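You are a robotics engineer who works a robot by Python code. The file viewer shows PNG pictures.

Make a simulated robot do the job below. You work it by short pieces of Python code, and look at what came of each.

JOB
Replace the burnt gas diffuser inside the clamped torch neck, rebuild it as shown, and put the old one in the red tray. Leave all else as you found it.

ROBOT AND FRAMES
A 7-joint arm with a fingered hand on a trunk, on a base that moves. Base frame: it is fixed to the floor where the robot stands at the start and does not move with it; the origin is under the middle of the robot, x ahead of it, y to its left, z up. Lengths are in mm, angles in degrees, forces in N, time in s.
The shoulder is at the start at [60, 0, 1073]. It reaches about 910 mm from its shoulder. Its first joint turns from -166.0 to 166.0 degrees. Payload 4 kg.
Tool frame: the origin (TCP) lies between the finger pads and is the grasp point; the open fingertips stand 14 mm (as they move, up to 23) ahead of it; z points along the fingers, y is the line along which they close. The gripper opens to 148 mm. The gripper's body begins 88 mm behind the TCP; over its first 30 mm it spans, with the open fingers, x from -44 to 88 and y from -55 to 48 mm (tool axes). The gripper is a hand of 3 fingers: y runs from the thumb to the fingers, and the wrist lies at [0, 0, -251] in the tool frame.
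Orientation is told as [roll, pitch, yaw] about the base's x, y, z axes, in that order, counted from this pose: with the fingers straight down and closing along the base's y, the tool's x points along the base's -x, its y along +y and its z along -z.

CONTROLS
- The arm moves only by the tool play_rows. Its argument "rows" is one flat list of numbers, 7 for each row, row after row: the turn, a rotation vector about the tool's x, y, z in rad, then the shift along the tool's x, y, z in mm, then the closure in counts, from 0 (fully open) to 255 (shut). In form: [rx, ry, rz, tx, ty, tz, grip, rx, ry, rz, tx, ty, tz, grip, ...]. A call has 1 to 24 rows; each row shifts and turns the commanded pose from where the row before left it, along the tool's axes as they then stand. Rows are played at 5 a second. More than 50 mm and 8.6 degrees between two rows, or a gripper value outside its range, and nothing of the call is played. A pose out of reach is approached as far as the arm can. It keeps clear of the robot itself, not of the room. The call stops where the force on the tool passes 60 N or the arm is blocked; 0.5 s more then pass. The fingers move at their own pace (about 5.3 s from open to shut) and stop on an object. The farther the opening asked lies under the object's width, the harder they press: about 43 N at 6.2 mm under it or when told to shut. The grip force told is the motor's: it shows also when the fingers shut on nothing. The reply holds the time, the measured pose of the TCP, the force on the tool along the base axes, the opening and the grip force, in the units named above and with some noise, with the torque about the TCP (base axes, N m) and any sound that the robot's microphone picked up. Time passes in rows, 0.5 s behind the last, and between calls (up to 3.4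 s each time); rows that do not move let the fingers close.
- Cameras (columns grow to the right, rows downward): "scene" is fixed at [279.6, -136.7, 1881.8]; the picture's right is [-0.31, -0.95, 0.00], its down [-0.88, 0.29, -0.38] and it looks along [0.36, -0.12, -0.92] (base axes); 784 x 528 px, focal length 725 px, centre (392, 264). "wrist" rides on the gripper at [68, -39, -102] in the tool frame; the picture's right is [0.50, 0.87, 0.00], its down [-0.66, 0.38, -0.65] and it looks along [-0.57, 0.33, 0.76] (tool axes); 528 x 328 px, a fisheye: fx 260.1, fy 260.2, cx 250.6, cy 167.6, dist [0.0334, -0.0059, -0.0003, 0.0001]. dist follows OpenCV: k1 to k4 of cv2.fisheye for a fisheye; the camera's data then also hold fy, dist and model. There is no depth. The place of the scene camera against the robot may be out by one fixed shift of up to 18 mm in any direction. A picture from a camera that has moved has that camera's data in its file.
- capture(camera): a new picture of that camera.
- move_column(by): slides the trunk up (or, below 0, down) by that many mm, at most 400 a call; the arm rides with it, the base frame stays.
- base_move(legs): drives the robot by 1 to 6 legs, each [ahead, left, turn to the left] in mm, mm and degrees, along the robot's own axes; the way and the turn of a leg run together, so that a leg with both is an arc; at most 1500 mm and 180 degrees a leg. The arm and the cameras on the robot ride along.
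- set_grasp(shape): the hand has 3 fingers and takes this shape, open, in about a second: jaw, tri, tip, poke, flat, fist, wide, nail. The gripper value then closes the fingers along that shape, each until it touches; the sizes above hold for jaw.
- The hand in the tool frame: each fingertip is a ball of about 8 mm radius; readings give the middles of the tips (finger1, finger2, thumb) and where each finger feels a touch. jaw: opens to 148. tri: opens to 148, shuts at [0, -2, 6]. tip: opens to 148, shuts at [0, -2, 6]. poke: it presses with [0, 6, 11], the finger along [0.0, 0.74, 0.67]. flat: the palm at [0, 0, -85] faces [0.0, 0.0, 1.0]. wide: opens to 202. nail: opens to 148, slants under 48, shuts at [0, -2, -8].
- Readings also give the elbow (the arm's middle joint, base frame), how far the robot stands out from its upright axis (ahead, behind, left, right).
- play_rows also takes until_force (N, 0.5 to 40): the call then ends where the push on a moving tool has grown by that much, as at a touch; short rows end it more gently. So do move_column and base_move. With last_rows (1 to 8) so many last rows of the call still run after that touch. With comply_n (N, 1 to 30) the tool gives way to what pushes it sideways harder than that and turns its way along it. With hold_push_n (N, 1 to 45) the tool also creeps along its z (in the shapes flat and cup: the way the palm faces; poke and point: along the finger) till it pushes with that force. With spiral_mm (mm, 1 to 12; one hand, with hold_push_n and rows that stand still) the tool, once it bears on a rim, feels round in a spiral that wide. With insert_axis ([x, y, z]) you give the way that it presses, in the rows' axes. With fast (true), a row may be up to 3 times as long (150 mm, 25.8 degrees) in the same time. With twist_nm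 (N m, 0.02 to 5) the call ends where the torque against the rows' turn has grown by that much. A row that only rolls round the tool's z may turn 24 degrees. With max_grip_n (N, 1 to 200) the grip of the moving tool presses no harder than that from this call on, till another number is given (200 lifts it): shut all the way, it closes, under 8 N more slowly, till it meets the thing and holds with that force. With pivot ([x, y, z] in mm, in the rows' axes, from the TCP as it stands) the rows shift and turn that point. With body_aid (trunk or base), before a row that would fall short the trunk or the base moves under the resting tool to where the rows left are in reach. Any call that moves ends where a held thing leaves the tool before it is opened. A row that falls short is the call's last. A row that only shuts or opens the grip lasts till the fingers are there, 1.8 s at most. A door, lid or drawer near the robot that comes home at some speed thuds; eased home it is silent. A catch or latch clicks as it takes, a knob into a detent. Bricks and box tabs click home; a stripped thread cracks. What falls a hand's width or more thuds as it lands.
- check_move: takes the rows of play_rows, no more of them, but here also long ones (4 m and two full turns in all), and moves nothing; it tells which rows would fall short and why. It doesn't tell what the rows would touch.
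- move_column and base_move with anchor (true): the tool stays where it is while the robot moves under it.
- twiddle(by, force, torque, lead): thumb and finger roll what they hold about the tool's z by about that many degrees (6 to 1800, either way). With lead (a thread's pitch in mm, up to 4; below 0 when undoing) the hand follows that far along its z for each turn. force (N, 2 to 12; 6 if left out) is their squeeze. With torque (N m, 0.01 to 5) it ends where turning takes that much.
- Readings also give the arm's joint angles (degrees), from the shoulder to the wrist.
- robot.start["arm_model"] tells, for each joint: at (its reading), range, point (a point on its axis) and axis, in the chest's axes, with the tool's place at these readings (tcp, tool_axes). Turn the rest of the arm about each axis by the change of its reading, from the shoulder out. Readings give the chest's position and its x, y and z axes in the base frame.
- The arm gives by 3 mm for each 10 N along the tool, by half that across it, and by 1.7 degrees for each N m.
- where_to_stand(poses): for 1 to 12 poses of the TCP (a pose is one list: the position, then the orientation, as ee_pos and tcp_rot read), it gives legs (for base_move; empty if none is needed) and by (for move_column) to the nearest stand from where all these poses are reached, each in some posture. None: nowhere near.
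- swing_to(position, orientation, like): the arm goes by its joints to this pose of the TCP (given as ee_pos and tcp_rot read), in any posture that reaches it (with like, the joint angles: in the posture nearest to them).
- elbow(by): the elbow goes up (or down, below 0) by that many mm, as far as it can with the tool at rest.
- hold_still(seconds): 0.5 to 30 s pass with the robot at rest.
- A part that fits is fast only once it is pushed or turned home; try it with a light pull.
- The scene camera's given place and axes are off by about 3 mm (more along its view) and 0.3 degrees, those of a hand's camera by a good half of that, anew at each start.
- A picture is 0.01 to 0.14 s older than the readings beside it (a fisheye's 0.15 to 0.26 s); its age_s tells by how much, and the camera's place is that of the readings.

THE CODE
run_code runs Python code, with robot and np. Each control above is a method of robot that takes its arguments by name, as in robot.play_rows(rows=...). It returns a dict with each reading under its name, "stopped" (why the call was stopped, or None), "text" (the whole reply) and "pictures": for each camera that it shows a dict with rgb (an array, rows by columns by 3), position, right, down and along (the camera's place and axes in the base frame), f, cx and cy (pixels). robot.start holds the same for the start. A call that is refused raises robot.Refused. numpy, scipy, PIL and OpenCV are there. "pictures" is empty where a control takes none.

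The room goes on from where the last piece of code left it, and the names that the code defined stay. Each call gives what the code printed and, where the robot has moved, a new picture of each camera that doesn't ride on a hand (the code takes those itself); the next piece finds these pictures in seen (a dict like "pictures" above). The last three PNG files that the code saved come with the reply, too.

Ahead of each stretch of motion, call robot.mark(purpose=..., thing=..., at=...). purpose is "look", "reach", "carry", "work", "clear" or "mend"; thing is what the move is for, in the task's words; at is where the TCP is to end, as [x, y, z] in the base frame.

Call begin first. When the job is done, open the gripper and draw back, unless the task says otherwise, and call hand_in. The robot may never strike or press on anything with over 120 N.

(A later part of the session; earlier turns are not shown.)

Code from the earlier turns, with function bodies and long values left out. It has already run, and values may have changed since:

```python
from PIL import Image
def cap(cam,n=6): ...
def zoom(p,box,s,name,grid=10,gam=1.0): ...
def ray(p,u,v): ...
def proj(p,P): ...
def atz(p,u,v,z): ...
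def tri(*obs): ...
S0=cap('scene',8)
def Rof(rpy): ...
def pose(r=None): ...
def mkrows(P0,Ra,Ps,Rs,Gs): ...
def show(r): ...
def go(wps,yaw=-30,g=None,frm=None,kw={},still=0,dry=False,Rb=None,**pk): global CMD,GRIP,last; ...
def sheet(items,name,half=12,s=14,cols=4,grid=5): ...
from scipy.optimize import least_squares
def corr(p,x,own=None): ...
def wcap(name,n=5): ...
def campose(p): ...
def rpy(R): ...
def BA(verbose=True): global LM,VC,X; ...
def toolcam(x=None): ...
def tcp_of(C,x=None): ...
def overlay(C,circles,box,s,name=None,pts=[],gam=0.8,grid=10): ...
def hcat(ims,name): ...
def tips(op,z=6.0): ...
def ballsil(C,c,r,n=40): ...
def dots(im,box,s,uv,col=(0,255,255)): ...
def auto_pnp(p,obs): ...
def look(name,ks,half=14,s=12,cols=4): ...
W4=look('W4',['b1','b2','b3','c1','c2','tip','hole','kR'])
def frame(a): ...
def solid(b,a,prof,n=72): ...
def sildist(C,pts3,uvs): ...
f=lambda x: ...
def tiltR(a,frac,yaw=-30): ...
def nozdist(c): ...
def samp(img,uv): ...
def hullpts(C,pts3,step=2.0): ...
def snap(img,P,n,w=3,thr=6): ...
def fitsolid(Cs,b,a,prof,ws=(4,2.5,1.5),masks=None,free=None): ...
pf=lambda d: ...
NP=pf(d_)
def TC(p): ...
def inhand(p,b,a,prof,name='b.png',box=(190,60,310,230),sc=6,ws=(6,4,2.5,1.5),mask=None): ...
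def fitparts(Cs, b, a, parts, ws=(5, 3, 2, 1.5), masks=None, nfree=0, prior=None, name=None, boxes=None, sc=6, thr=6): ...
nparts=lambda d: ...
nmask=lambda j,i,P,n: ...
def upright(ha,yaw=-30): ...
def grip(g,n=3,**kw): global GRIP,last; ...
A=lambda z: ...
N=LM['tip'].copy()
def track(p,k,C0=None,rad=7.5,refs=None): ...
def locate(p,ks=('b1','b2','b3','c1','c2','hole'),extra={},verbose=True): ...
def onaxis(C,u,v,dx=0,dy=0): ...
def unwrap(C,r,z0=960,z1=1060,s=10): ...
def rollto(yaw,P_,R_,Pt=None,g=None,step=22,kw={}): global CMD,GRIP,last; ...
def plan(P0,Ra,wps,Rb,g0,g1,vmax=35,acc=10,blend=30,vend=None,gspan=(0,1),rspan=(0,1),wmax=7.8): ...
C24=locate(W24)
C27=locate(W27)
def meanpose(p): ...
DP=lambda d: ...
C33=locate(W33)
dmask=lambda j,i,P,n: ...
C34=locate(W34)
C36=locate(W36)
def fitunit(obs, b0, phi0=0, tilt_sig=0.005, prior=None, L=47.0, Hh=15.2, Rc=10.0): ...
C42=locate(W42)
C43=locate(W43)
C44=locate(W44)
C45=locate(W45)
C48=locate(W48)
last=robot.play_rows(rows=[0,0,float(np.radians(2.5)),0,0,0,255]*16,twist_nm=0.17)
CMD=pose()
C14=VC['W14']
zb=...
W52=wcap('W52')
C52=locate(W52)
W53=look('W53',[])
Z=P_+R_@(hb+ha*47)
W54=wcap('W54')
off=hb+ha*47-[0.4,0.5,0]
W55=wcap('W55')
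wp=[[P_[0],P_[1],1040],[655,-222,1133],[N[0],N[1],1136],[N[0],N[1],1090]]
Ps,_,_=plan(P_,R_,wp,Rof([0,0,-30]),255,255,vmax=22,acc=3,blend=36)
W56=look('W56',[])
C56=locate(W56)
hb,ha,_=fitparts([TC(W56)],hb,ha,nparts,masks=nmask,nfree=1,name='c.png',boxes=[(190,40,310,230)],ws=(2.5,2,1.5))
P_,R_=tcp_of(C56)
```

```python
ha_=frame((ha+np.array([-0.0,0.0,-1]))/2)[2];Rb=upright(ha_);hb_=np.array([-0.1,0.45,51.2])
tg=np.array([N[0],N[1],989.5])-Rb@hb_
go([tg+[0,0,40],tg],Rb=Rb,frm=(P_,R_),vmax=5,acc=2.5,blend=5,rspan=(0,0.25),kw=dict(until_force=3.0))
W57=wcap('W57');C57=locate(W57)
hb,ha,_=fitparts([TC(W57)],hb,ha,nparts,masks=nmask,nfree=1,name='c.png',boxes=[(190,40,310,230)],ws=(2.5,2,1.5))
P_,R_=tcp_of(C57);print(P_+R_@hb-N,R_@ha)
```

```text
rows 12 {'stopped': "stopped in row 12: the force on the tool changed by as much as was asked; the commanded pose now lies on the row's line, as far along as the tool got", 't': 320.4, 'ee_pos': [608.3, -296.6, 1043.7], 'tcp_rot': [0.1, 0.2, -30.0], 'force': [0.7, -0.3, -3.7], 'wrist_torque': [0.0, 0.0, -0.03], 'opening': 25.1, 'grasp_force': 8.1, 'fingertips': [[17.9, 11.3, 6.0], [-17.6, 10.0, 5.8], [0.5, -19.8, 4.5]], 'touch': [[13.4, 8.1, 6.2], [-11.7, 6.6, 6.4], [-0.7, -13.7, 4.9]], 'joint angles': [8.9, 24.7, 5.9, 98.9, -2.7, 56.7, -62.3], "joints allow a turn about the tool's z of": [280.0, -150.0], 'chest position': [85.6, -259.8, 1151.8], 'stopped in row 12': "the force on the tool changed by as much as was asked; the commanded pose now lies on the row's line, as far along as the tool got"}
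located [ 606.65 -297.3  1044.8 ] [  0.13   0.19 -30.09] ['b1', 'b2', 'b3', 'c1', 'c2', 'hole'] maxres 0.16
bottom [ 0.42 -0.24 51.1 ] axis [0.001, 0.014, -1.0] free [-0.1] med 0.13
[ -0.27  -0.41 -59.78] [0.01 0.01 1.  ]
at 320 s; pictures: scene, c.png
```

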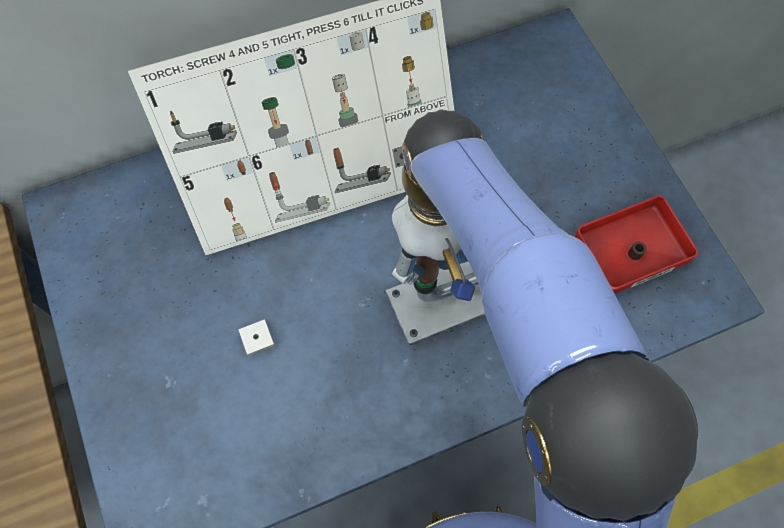

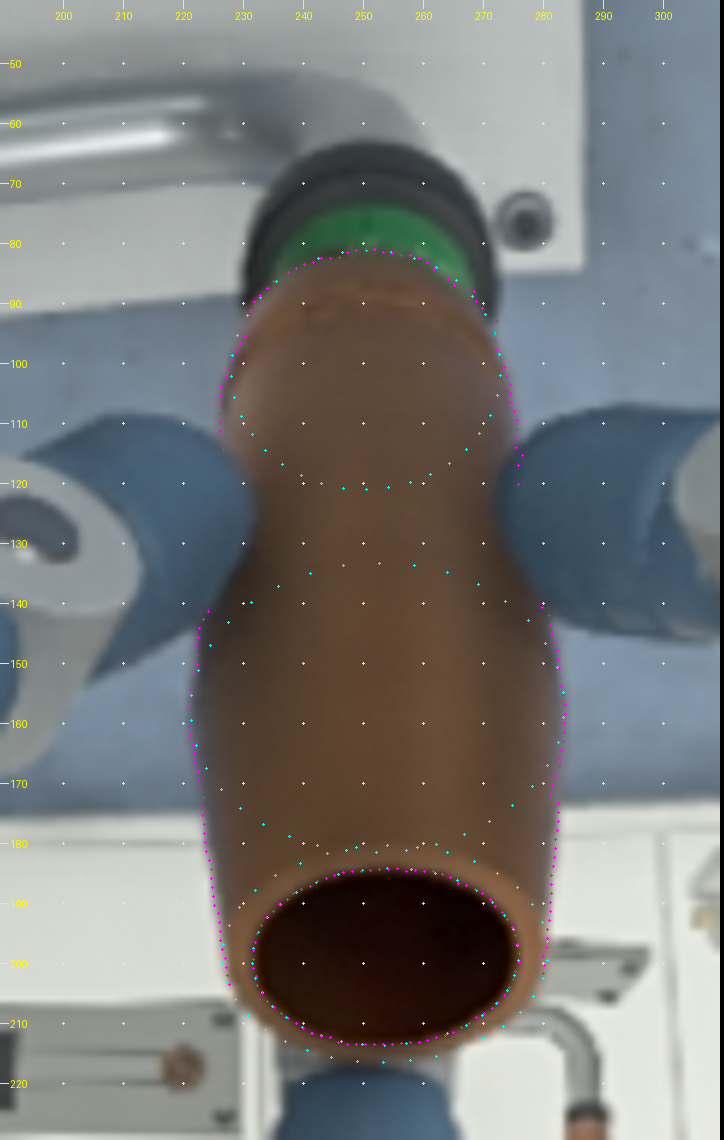

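```python
robot.mark(purpose='work',thing='nozzle (press it until it clicks)',at=[N[0],N[1],1022])
CMD=(P_,R_)
go([P_[0],P_[1]+0.2,1021.0],Rb=R_,vmax=2,acc=1,kw=dict(until_force=14.0,max_grip_n=20))
W58=wcap('W58');C58=locate(W58)
hb,ha,_=fitparts([TC(W58)],hb,ha,nparts,masks=nmask,nfree=1,name='c.png',boxes=[(190,40,310,230)],ws=(5,3,2,1.5))
P_,R_=tcp_of(C58);print(P_+R_@hb-N,R_@ha,'top',P_+R_@(hb+ha*NP[2][0]))
```

```text
rows 13 {'stopped': "stopped in row 10: the force on the tool changed by as much as was asked; the commanded pose now lies on the row's line, as far along as the tool got", 't': 322.9, 'ee_pos': [606.9, -297.3, 1033.7], 'tcp_rot': [0.1, 0.1, -30.0], 'force': [1.0, -0.2, -4.5], 'wrist_torque': [0.01, -0.04, -0.01], 'opening': 26.6, 'grasp_force': 20.4, 'fingertips': [[17.1, 9.7, 5.3], [-15.9, 9.9, 4.9], [0.6, -18.2, 4.8]], 'touch': [[13.1, 7.9, 5.3], [-11.5, 7.6, 5.4], [-0.4, -14.5, 4.7]], 'joint angles': [8.9, 25.4, 5.9, 99.9, -2.8, 54.9, -62.2], "joints allow a turn about the tool's z of": [280.0, -150.0], 'chest position': [85.7, -259.8, 1151.7], 'stopped in row 10': "the force on the tool changed by as much as was asked; the commanded pose now lies on the row's line, as far along as the tool got"}
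located [ 606.15 -297.49 1033.74] [  0.13   0.22 -30.07] ['b1', 'b2', 'b3', 'c1', 'c2', 'hole'] maxres 0.125
bottom [ 0.46  0.19 50.26] axis [0.005, 0.008, -1.0] free [-0.07] med 0.13
[ -0.62  -0.18 -70.  ] [0.   0.01 1.  ] top [ 605.88 -296.44 1067.09]
at 323 s; pictures: scene, c.png
```

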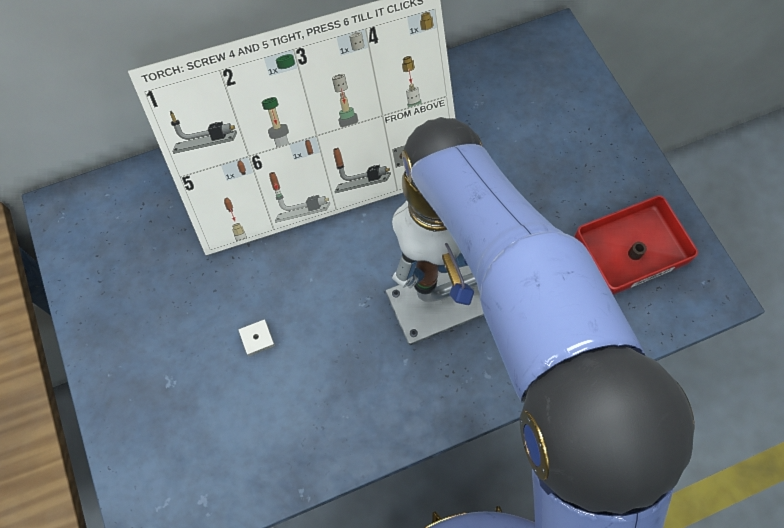

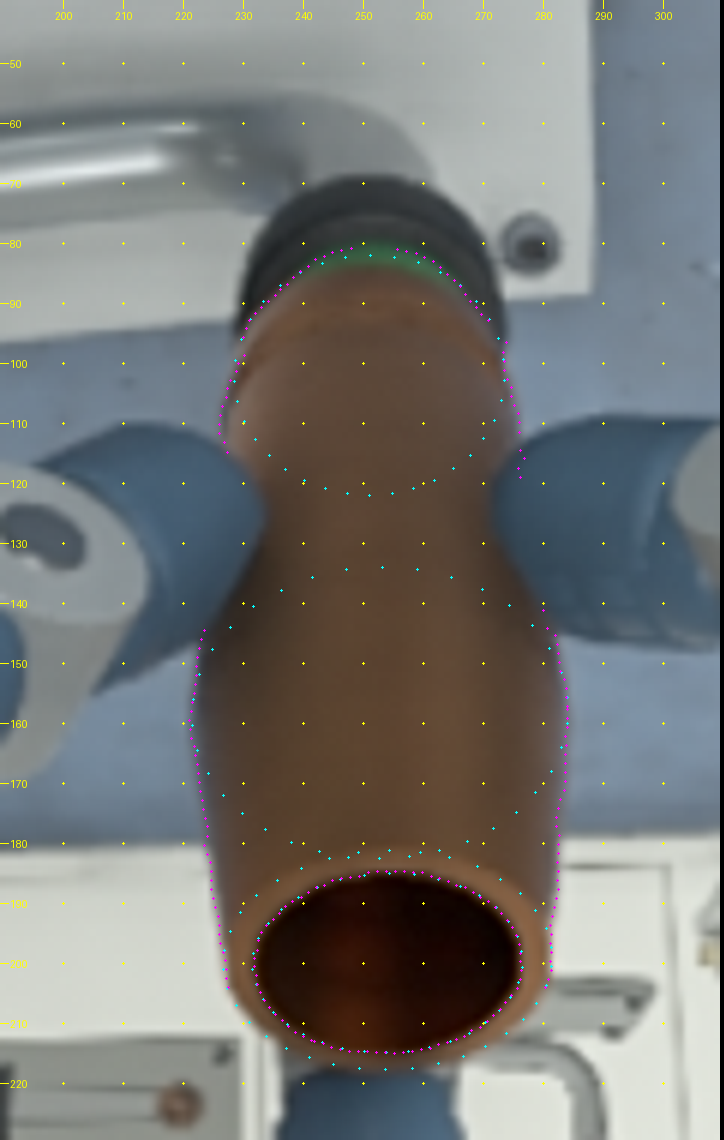

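```python
def fitcyl(C,z0,z1,r,mask,ws=(2.5,1.5,1.2),c0=None,thr=4,fixr=False):
    x=np.r_[N[:2] if c0 is None else c0,r]
    for w in ws:
        mk=lambda x:solid(np.r_[x[:2],z0],[0,0,1],[(0,x[2]),(z1-z0,x[2])])
        P,n=hullpts(C,mk(x),1.0);k=mask(P,n);e=snap(C['rgb'],P[k],n[k],w=w,thr=thr)
        x=least_squares(lambda x:np.r_[sildist(C,mk(x),e),(x[2]-r)*(50 if fixr else 0)],x,loss='soft_l1',f_scale=0.3).x
    return x
for nm,C in[('16',VC['W16']),('24',C24),('27',C27),('33',C33),('34',C34),('36',C36),('42',C42),('43',C43),('44',C44),('45',C45),('48',C48),('52',C52),('56',C56)]:
    a=fitcyl(C,958,972,15.4,lambda P,n:n[:,1]<0.1);b=fitcyl(C,972,984,12.2,lambda P,n:n[:,1]<0.1)
    print(nm,'collar',a[:2]-N[:2],round(a[2],2),'ring-collar',b[:2]-a[:2],round(b[2],2))
hcat([zoom(W58,(220,60,285,125),11,None,gam=0.6),zoom(W4,(217,62,282,127),11,None,gam=0.6)],'a.png')
hb0,ha0,_=fitparts([VC['W4']],np.array([N[0],N[1],972]),np.array([0,0,1.]),nparts,masks=nmask,nfree=1,ws=(3,2,1.5));print(hb0-N,hb0+ha0*NP[2][0])
```

```text
16 collar [0.54 0.09] 15.67 ring-collar [-0.26 -0.08] 12.23
24 collar [ 0.3  -0.13] 15.57 ring-collar [-0.05 -0.02] 12.23
27 collar [0.4  0.07] 15.57 ring-collar [0.07 0.19] 12.22
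33 collar [0.04 0.1 ] 15.67 ring-collar [-0.28  0.19] 12.14
34 collar [0.36 0.25] 15.68 ring-collar [-0.07  0.26] 12.27
36 collar [0.46 0.07] 15.65 ring-collar [0.24 0.14] 12.27
42 collar [0.06 0.71] 15.79 ring-collar [0.43 0.08] 12.38
43 collar [ 0.05 -0.26] 15.66 ring-collar [0.02 0.06] 12.21
44 collar [-0.22  0.2 ] 15.71 ring-collar [ 1.2  -0.22] 11.59
45 collar [0.44 0.13] 15.71 ring-collar [0.34 0.09] 12.4
48 collar [ 0.35 -0.1 ] 15.71 ring-collar [0.22 0.1 ] 12.35
52 collar [ 0.45 -0.12] 15.6 ring-collar [0.21 0.07] 12.34
56 collar [0.61 0.13] 15.6 ring-collar [-0.53  0.29] 11.78
bottom [ 605.64 -296.53  971.88] axis [0.01, -0.002, 1.0] free [-0.06] med 0.12
[ -0.71   0.18 -81.61] [ 606.51 -296.74 1055.48]
at 323 s; pictures: a.png
```

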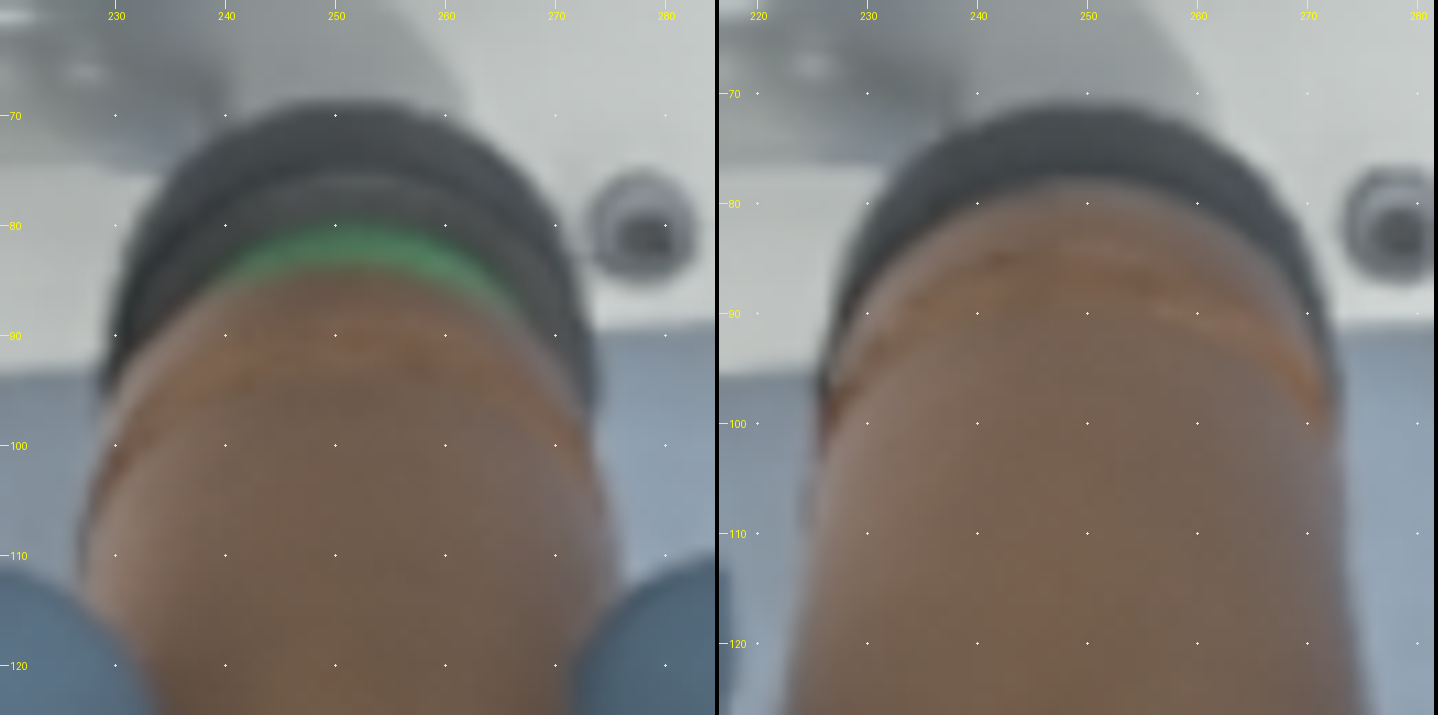

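```python
hb,ha,_=fitparts([TC(W58)],np.array([-0.3,0.6,50.0]),np.array([0.015,0.003,-1]),nparts,masks=nmask,nfree=1,ws=(1.5,1.2))
print(P_+R_@hb-N,R_@ha)
CMD=(P_,R_)
go([P_[0],P_[1]+0.3,1013.0],Rb=R_,vmax=1.5,acc=1,kw=dict(until_force=30.0,max_grip_n=32))
W59=wcap('W59');C59=locate(W59)
hb,ha,_=fitparts([TC(W59)],hb,ha,nparts,masks=nmask,nfree=1,name='c.png',boxes=[(190,40,310,230)],ws=(5,3,2,1.5))
P_,R_=tcp_of(C59);print(P_+R_@hb-N,R_@ha,'top',P_+R_@(hb+ha*NP[2][0]))
```

```text
bottom [-0.19  0.52 50.13] axis [0.014, 0.003, -1.0] free [-0.13] med 0.18
[  0.11  -0.22 -69.87] [-0.01  0.01  1.  ]
rows 14 {'stopped': None, 't': 325.9, 'ee_pos': [605.8, -297.4, 1020.4], 'tcp_rot': [0.3, -0.1, -30.1], 'force': [1.9, -0.6, 12.8], 'wrist_torque': [0.02, -0.03, 0.03], 'opening': 27.0, 'grasp_force': 32.2, 'fingertips': [[17.1, 9.7, 5.3], [-15.9, 9.9, 4.9], [0.3, -17.7, 3.7]], 'touch': [[13.3, 7.9, 4.6], [-11.6, 8.3, 4.1], [0.3, -13.4, 3.4]], 'joint angles': [8.8, 26.6, 5.8, 100.8, -3.0, 52.5, -62.0], "joints allow a turn about the tool's z of": [280.0, -150.0], 'chest position': [84.8, -261.9, 1152.5], 'heard': 'snap'}
located [ 605.83 -297.29 1020.74] [  0.32  -0.12 -30.01] ['b1', 'b2', 'b3', 'c1', 'c2', 'hole'] maxres 0.1
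bottom [ 0.88 -0.12 48.95] axis [0.001, 0.024, -1.0] free [-0.04] med 0.12
[ -1.12  -0.06 -81.7 ] [0.01 0.02 1.  ] top [ 605.8  -295.33 1055.37]
at 326 s; pictures: scene, c.png
```

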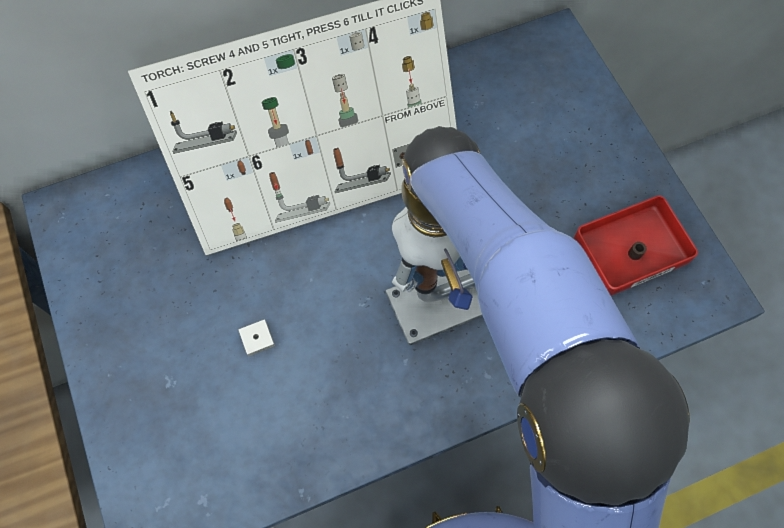

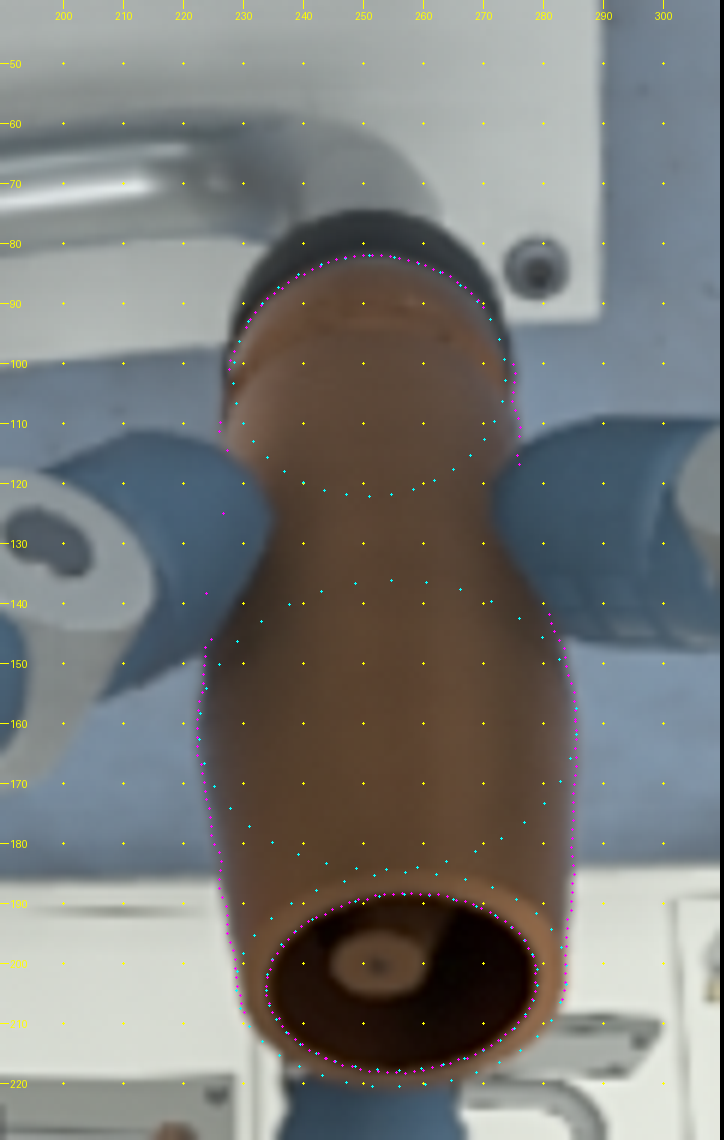

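```python
robot.mark(purpose='work',thing='nozzle (light pull to check that it holds)',at=[N[0],N[1],1023])
last=robot.play_rows(rows=[0,0,0,0,0,-1.5,255]*3+[0,0,0,0,0,-0.6,255]*12,until_force=18,max_grip_n=18);show(last)
W60=wcap('W60');C60=locate(W60)
hb,ha,_=fitparts([TC(W60)],hb,ha,nparts,masks=nmask,nfree=1,name='c.png',boxes=[(190,40,310,230)],ws=(4,3,2,1.5))
P_,R_=tcp_of(C60);print(P_+R_@hb-N,R_@ha,'top',P_+R_@(hb+ha*NP[2][0]))
```

```text
{'stopped': None, 't': 329.1, 'ee_pos': [605.7, -296.5, 1021.8], 'tcp_rot': [0.1, 0.2, -30.0], 'force': [2.0, -0.5, -9.3], 'wrist_torque': [-0.03, -0.03, 0.01], 'opening': 25.6, 'grasp_force': 17.9, 'fingertips': [[17.1, 9.7, 5.3], [-16.2, 9.7, 4.5], [0.1, -19.2, 4.3]], 'touch': [[12.3, 6.2, 5.6], [-12.7, 6.8, 5.8], [0.3, -14.1, 4.7]], 'joint angles': [8.8, 26.3, 5.9, 100.7, -3.0, 53.3, -62.0], "joints allow a turn about the tool's z of": [280.0, -150.0], 'chest position': [86.1, -261.4, 1152.0]}
located [ 606.26 -297.26 1022.6 ] [  0.14   0.27 -30.01] ['b1', 'b2', 'b3', 'c1', 'c2', 'hole'] maxres 0.0825
bottom [ 0.72  0.26 50.76] axis [-0.011, 0.003, -1.0] free [1.22] med 0.24
[ -0.73   0.26 -81.64] [ 0.01 -0.01  1.  ] top [ 606.79 -297.07 1055.44]
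at 329 s; pictures: scene, c.png
```

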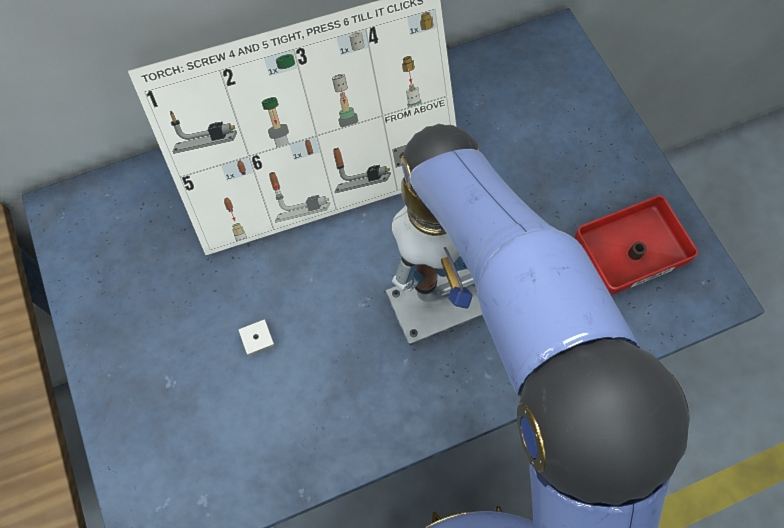

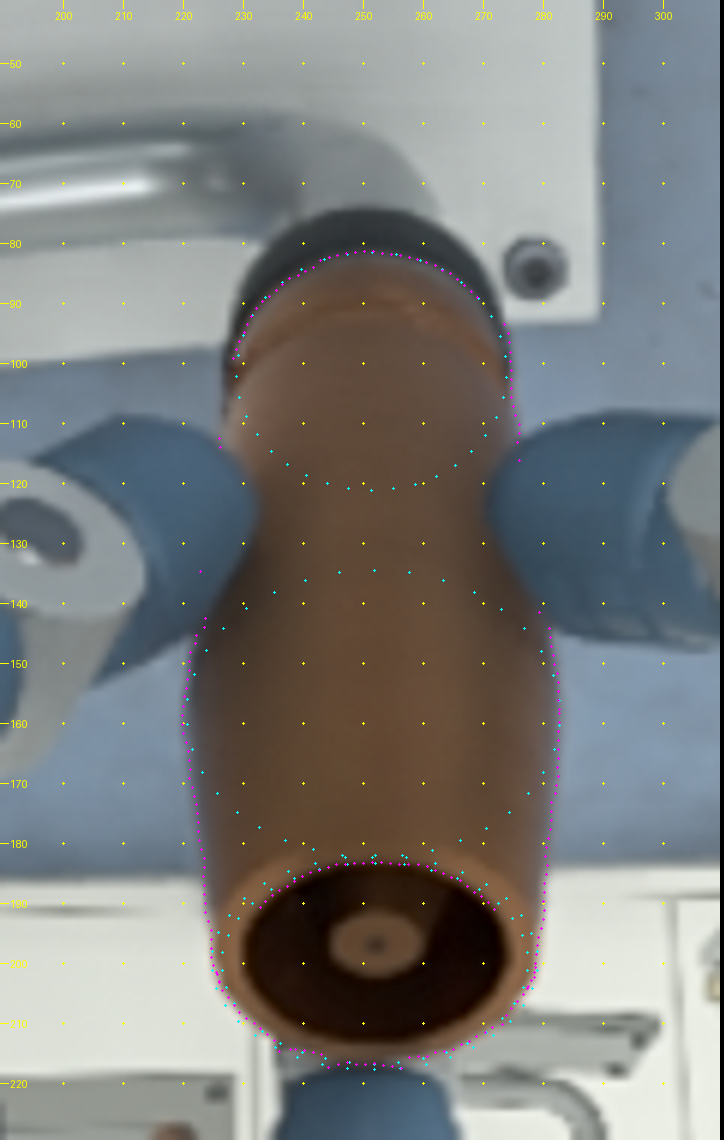

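```python
robot.mark(purpose='clear',thing='rebuilt torch',at=[400,-480,1150])
grip(165,1)
W61=wcap('W61');C61=locate(W61);P_,R_=tcp_of(C61)
assert last['opening']>42
b1_,a1_,_=fitparts([C61],np.array([N[0],N[1],972]),np.array([0,0,1.]),nparts,masks=nmask,nfree=1,ws=(3,2,1.5));print('top now',b1_+a1_*NP[2][0],'at start',hb0+ha0*NP[2][0])
go([[P_[0],P_[1],1135],[400,-480,1150]],frm=(P_,R_),g=0,gspan=(0,0.85),vmax=24,acc=5,blend=40,still=1)
S9=cap('scene',5)
hcat([zoom(W4,(190,50,310,230),5,None,gam=0.75),zoom(W61,(190,50,310,230),5,None,gam=0.75)],'a.png')
o=Image.new('RGB',(1500,1090));o.paste(zoom(S0,(220,185,720,365),3,None,grid=0),(0,0));o.paste(zoom(S9,(220,185,720,365),3,None,grid=0),(0,545));o.save('b.png')
```

```text
{'stopped': None, 't': 331.2, 'ee_pos': [605.5, -296.1, 1021.6], 'tcp_rot': [0.2, 0.2, -30.0], 'force': [0.9, 0.1, -0.5], 'mean force': [0.92, -0.25, -0.58], 'wrist_torque': [-0.01, -0.02, 0.05], 'opening': 53.1, 'grasp_force': 0.0, 'fingertips': [[29.4, 17.4, 5.6], [-29.3, 17.6, 4.8], [0.2, -34.1, 5.4]], 'joint angles': [8.8, 26.4, 5.9, 100.6, -3.0, 53.2, -62.0], "joints allow a turn about the tool's z of": [280.0, -150.0], 'chest position': [85.6, -261.5, 1152.1]}
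located [ 605.96 -296.81 1022.6 ] [  0.17   0.22 -30.06] ['b1', 'b2', 'b3', 'c1', 'c2', 'hole'] maxres 0.12
bottom [ 605.64 -296.83  971.83] axis [-0.003, 0.006, 1.0] free [-0.06] med 0.11
top now [ 605.39 -296.3  1055.43] at start [ 606.51 -296.74 1055.48]
rows 22 {'stopped': None, 't': 335.7, 'ee_pos': [399.7, -479.9, 1153.8], 'tcp_rot': [0.0, -0.1, -29.9], 'force': [0.6, 0.2, -0.7], 'wrist_torque': [0.02, -0.03, 0.01], 'opening': 147.8, 'grasp_force': 0.1, 'fingertips': [[71.0, 40.9, 6.1], [-71.1, 40.5, 5.8], [0.0, -81.4, 5.9]], 'joint angles': [30.6, -2.7, -9.4, 114.3, -0.5, 68.3, -100.1], "joints allow a turn about the tool's z of": [270.0, -70.0], 'chest position': [85.6, -261.6, 1152.0]}
at 336 s; pictures: scene, a.png, b.png
```

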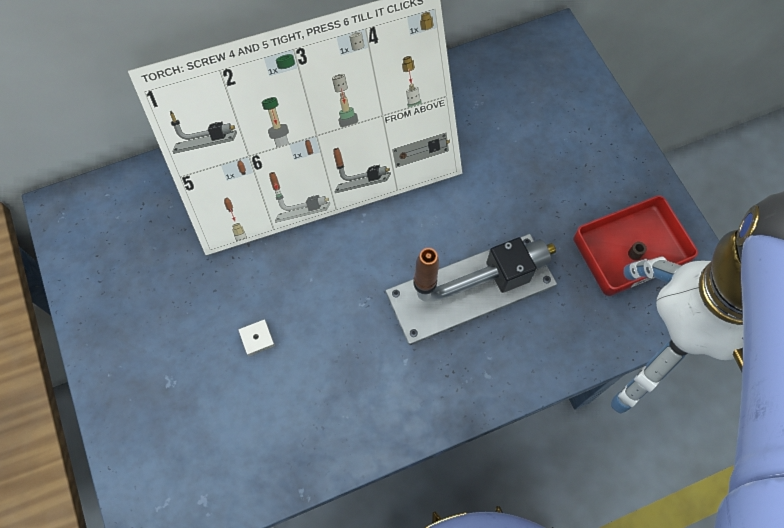

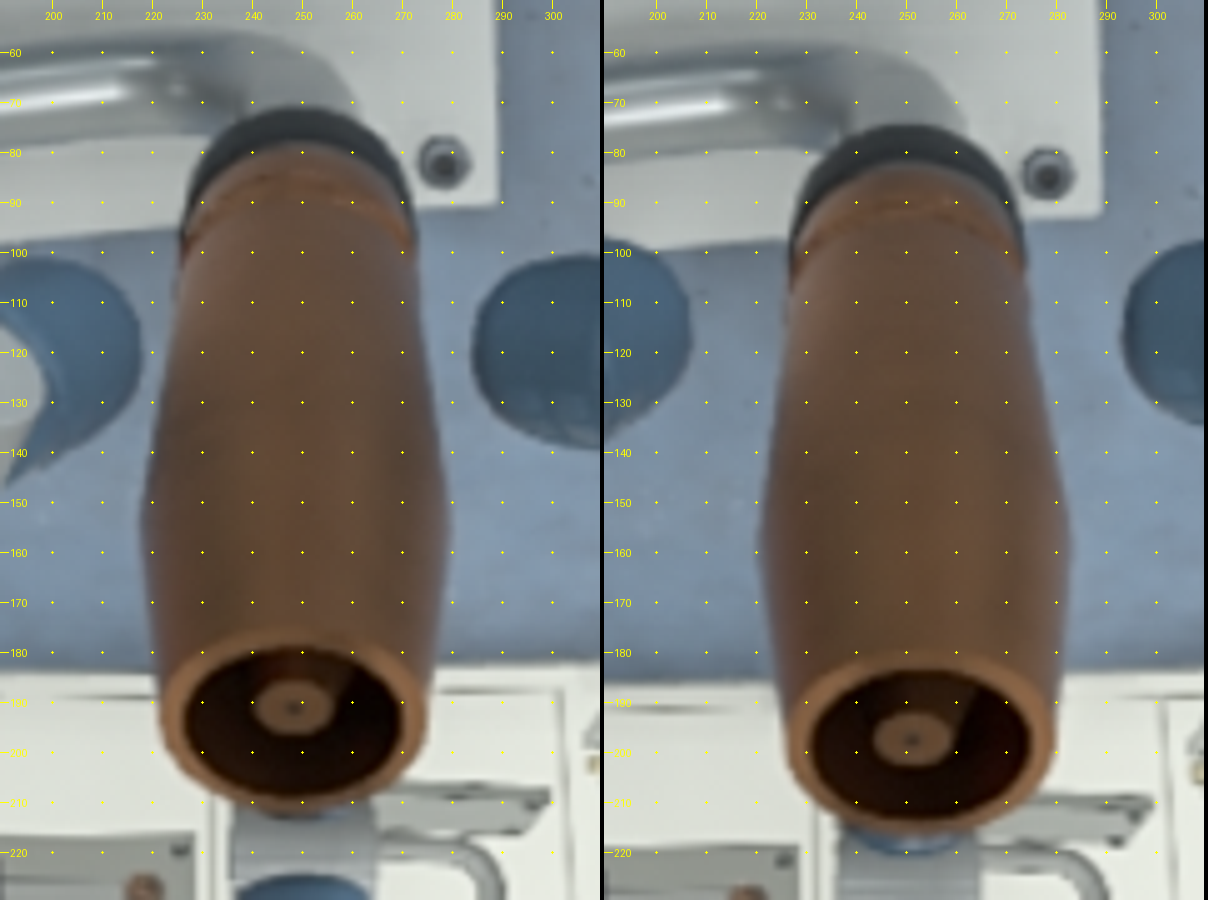

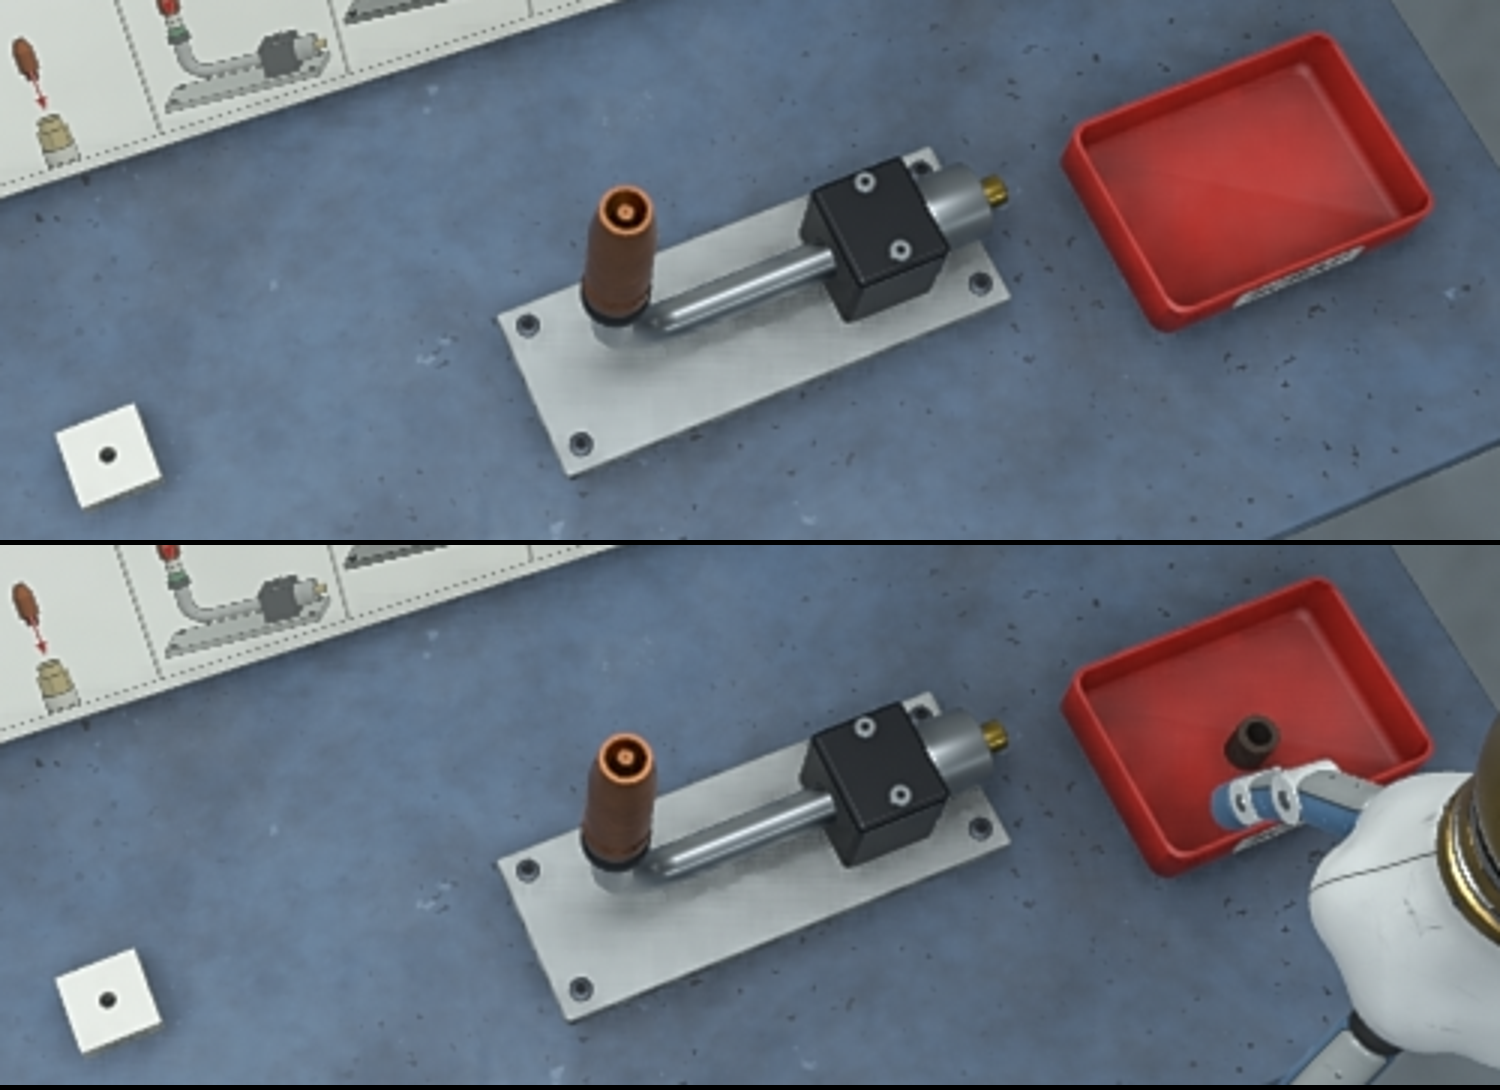

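Request:
hand_in()

```text
Handed in.
```

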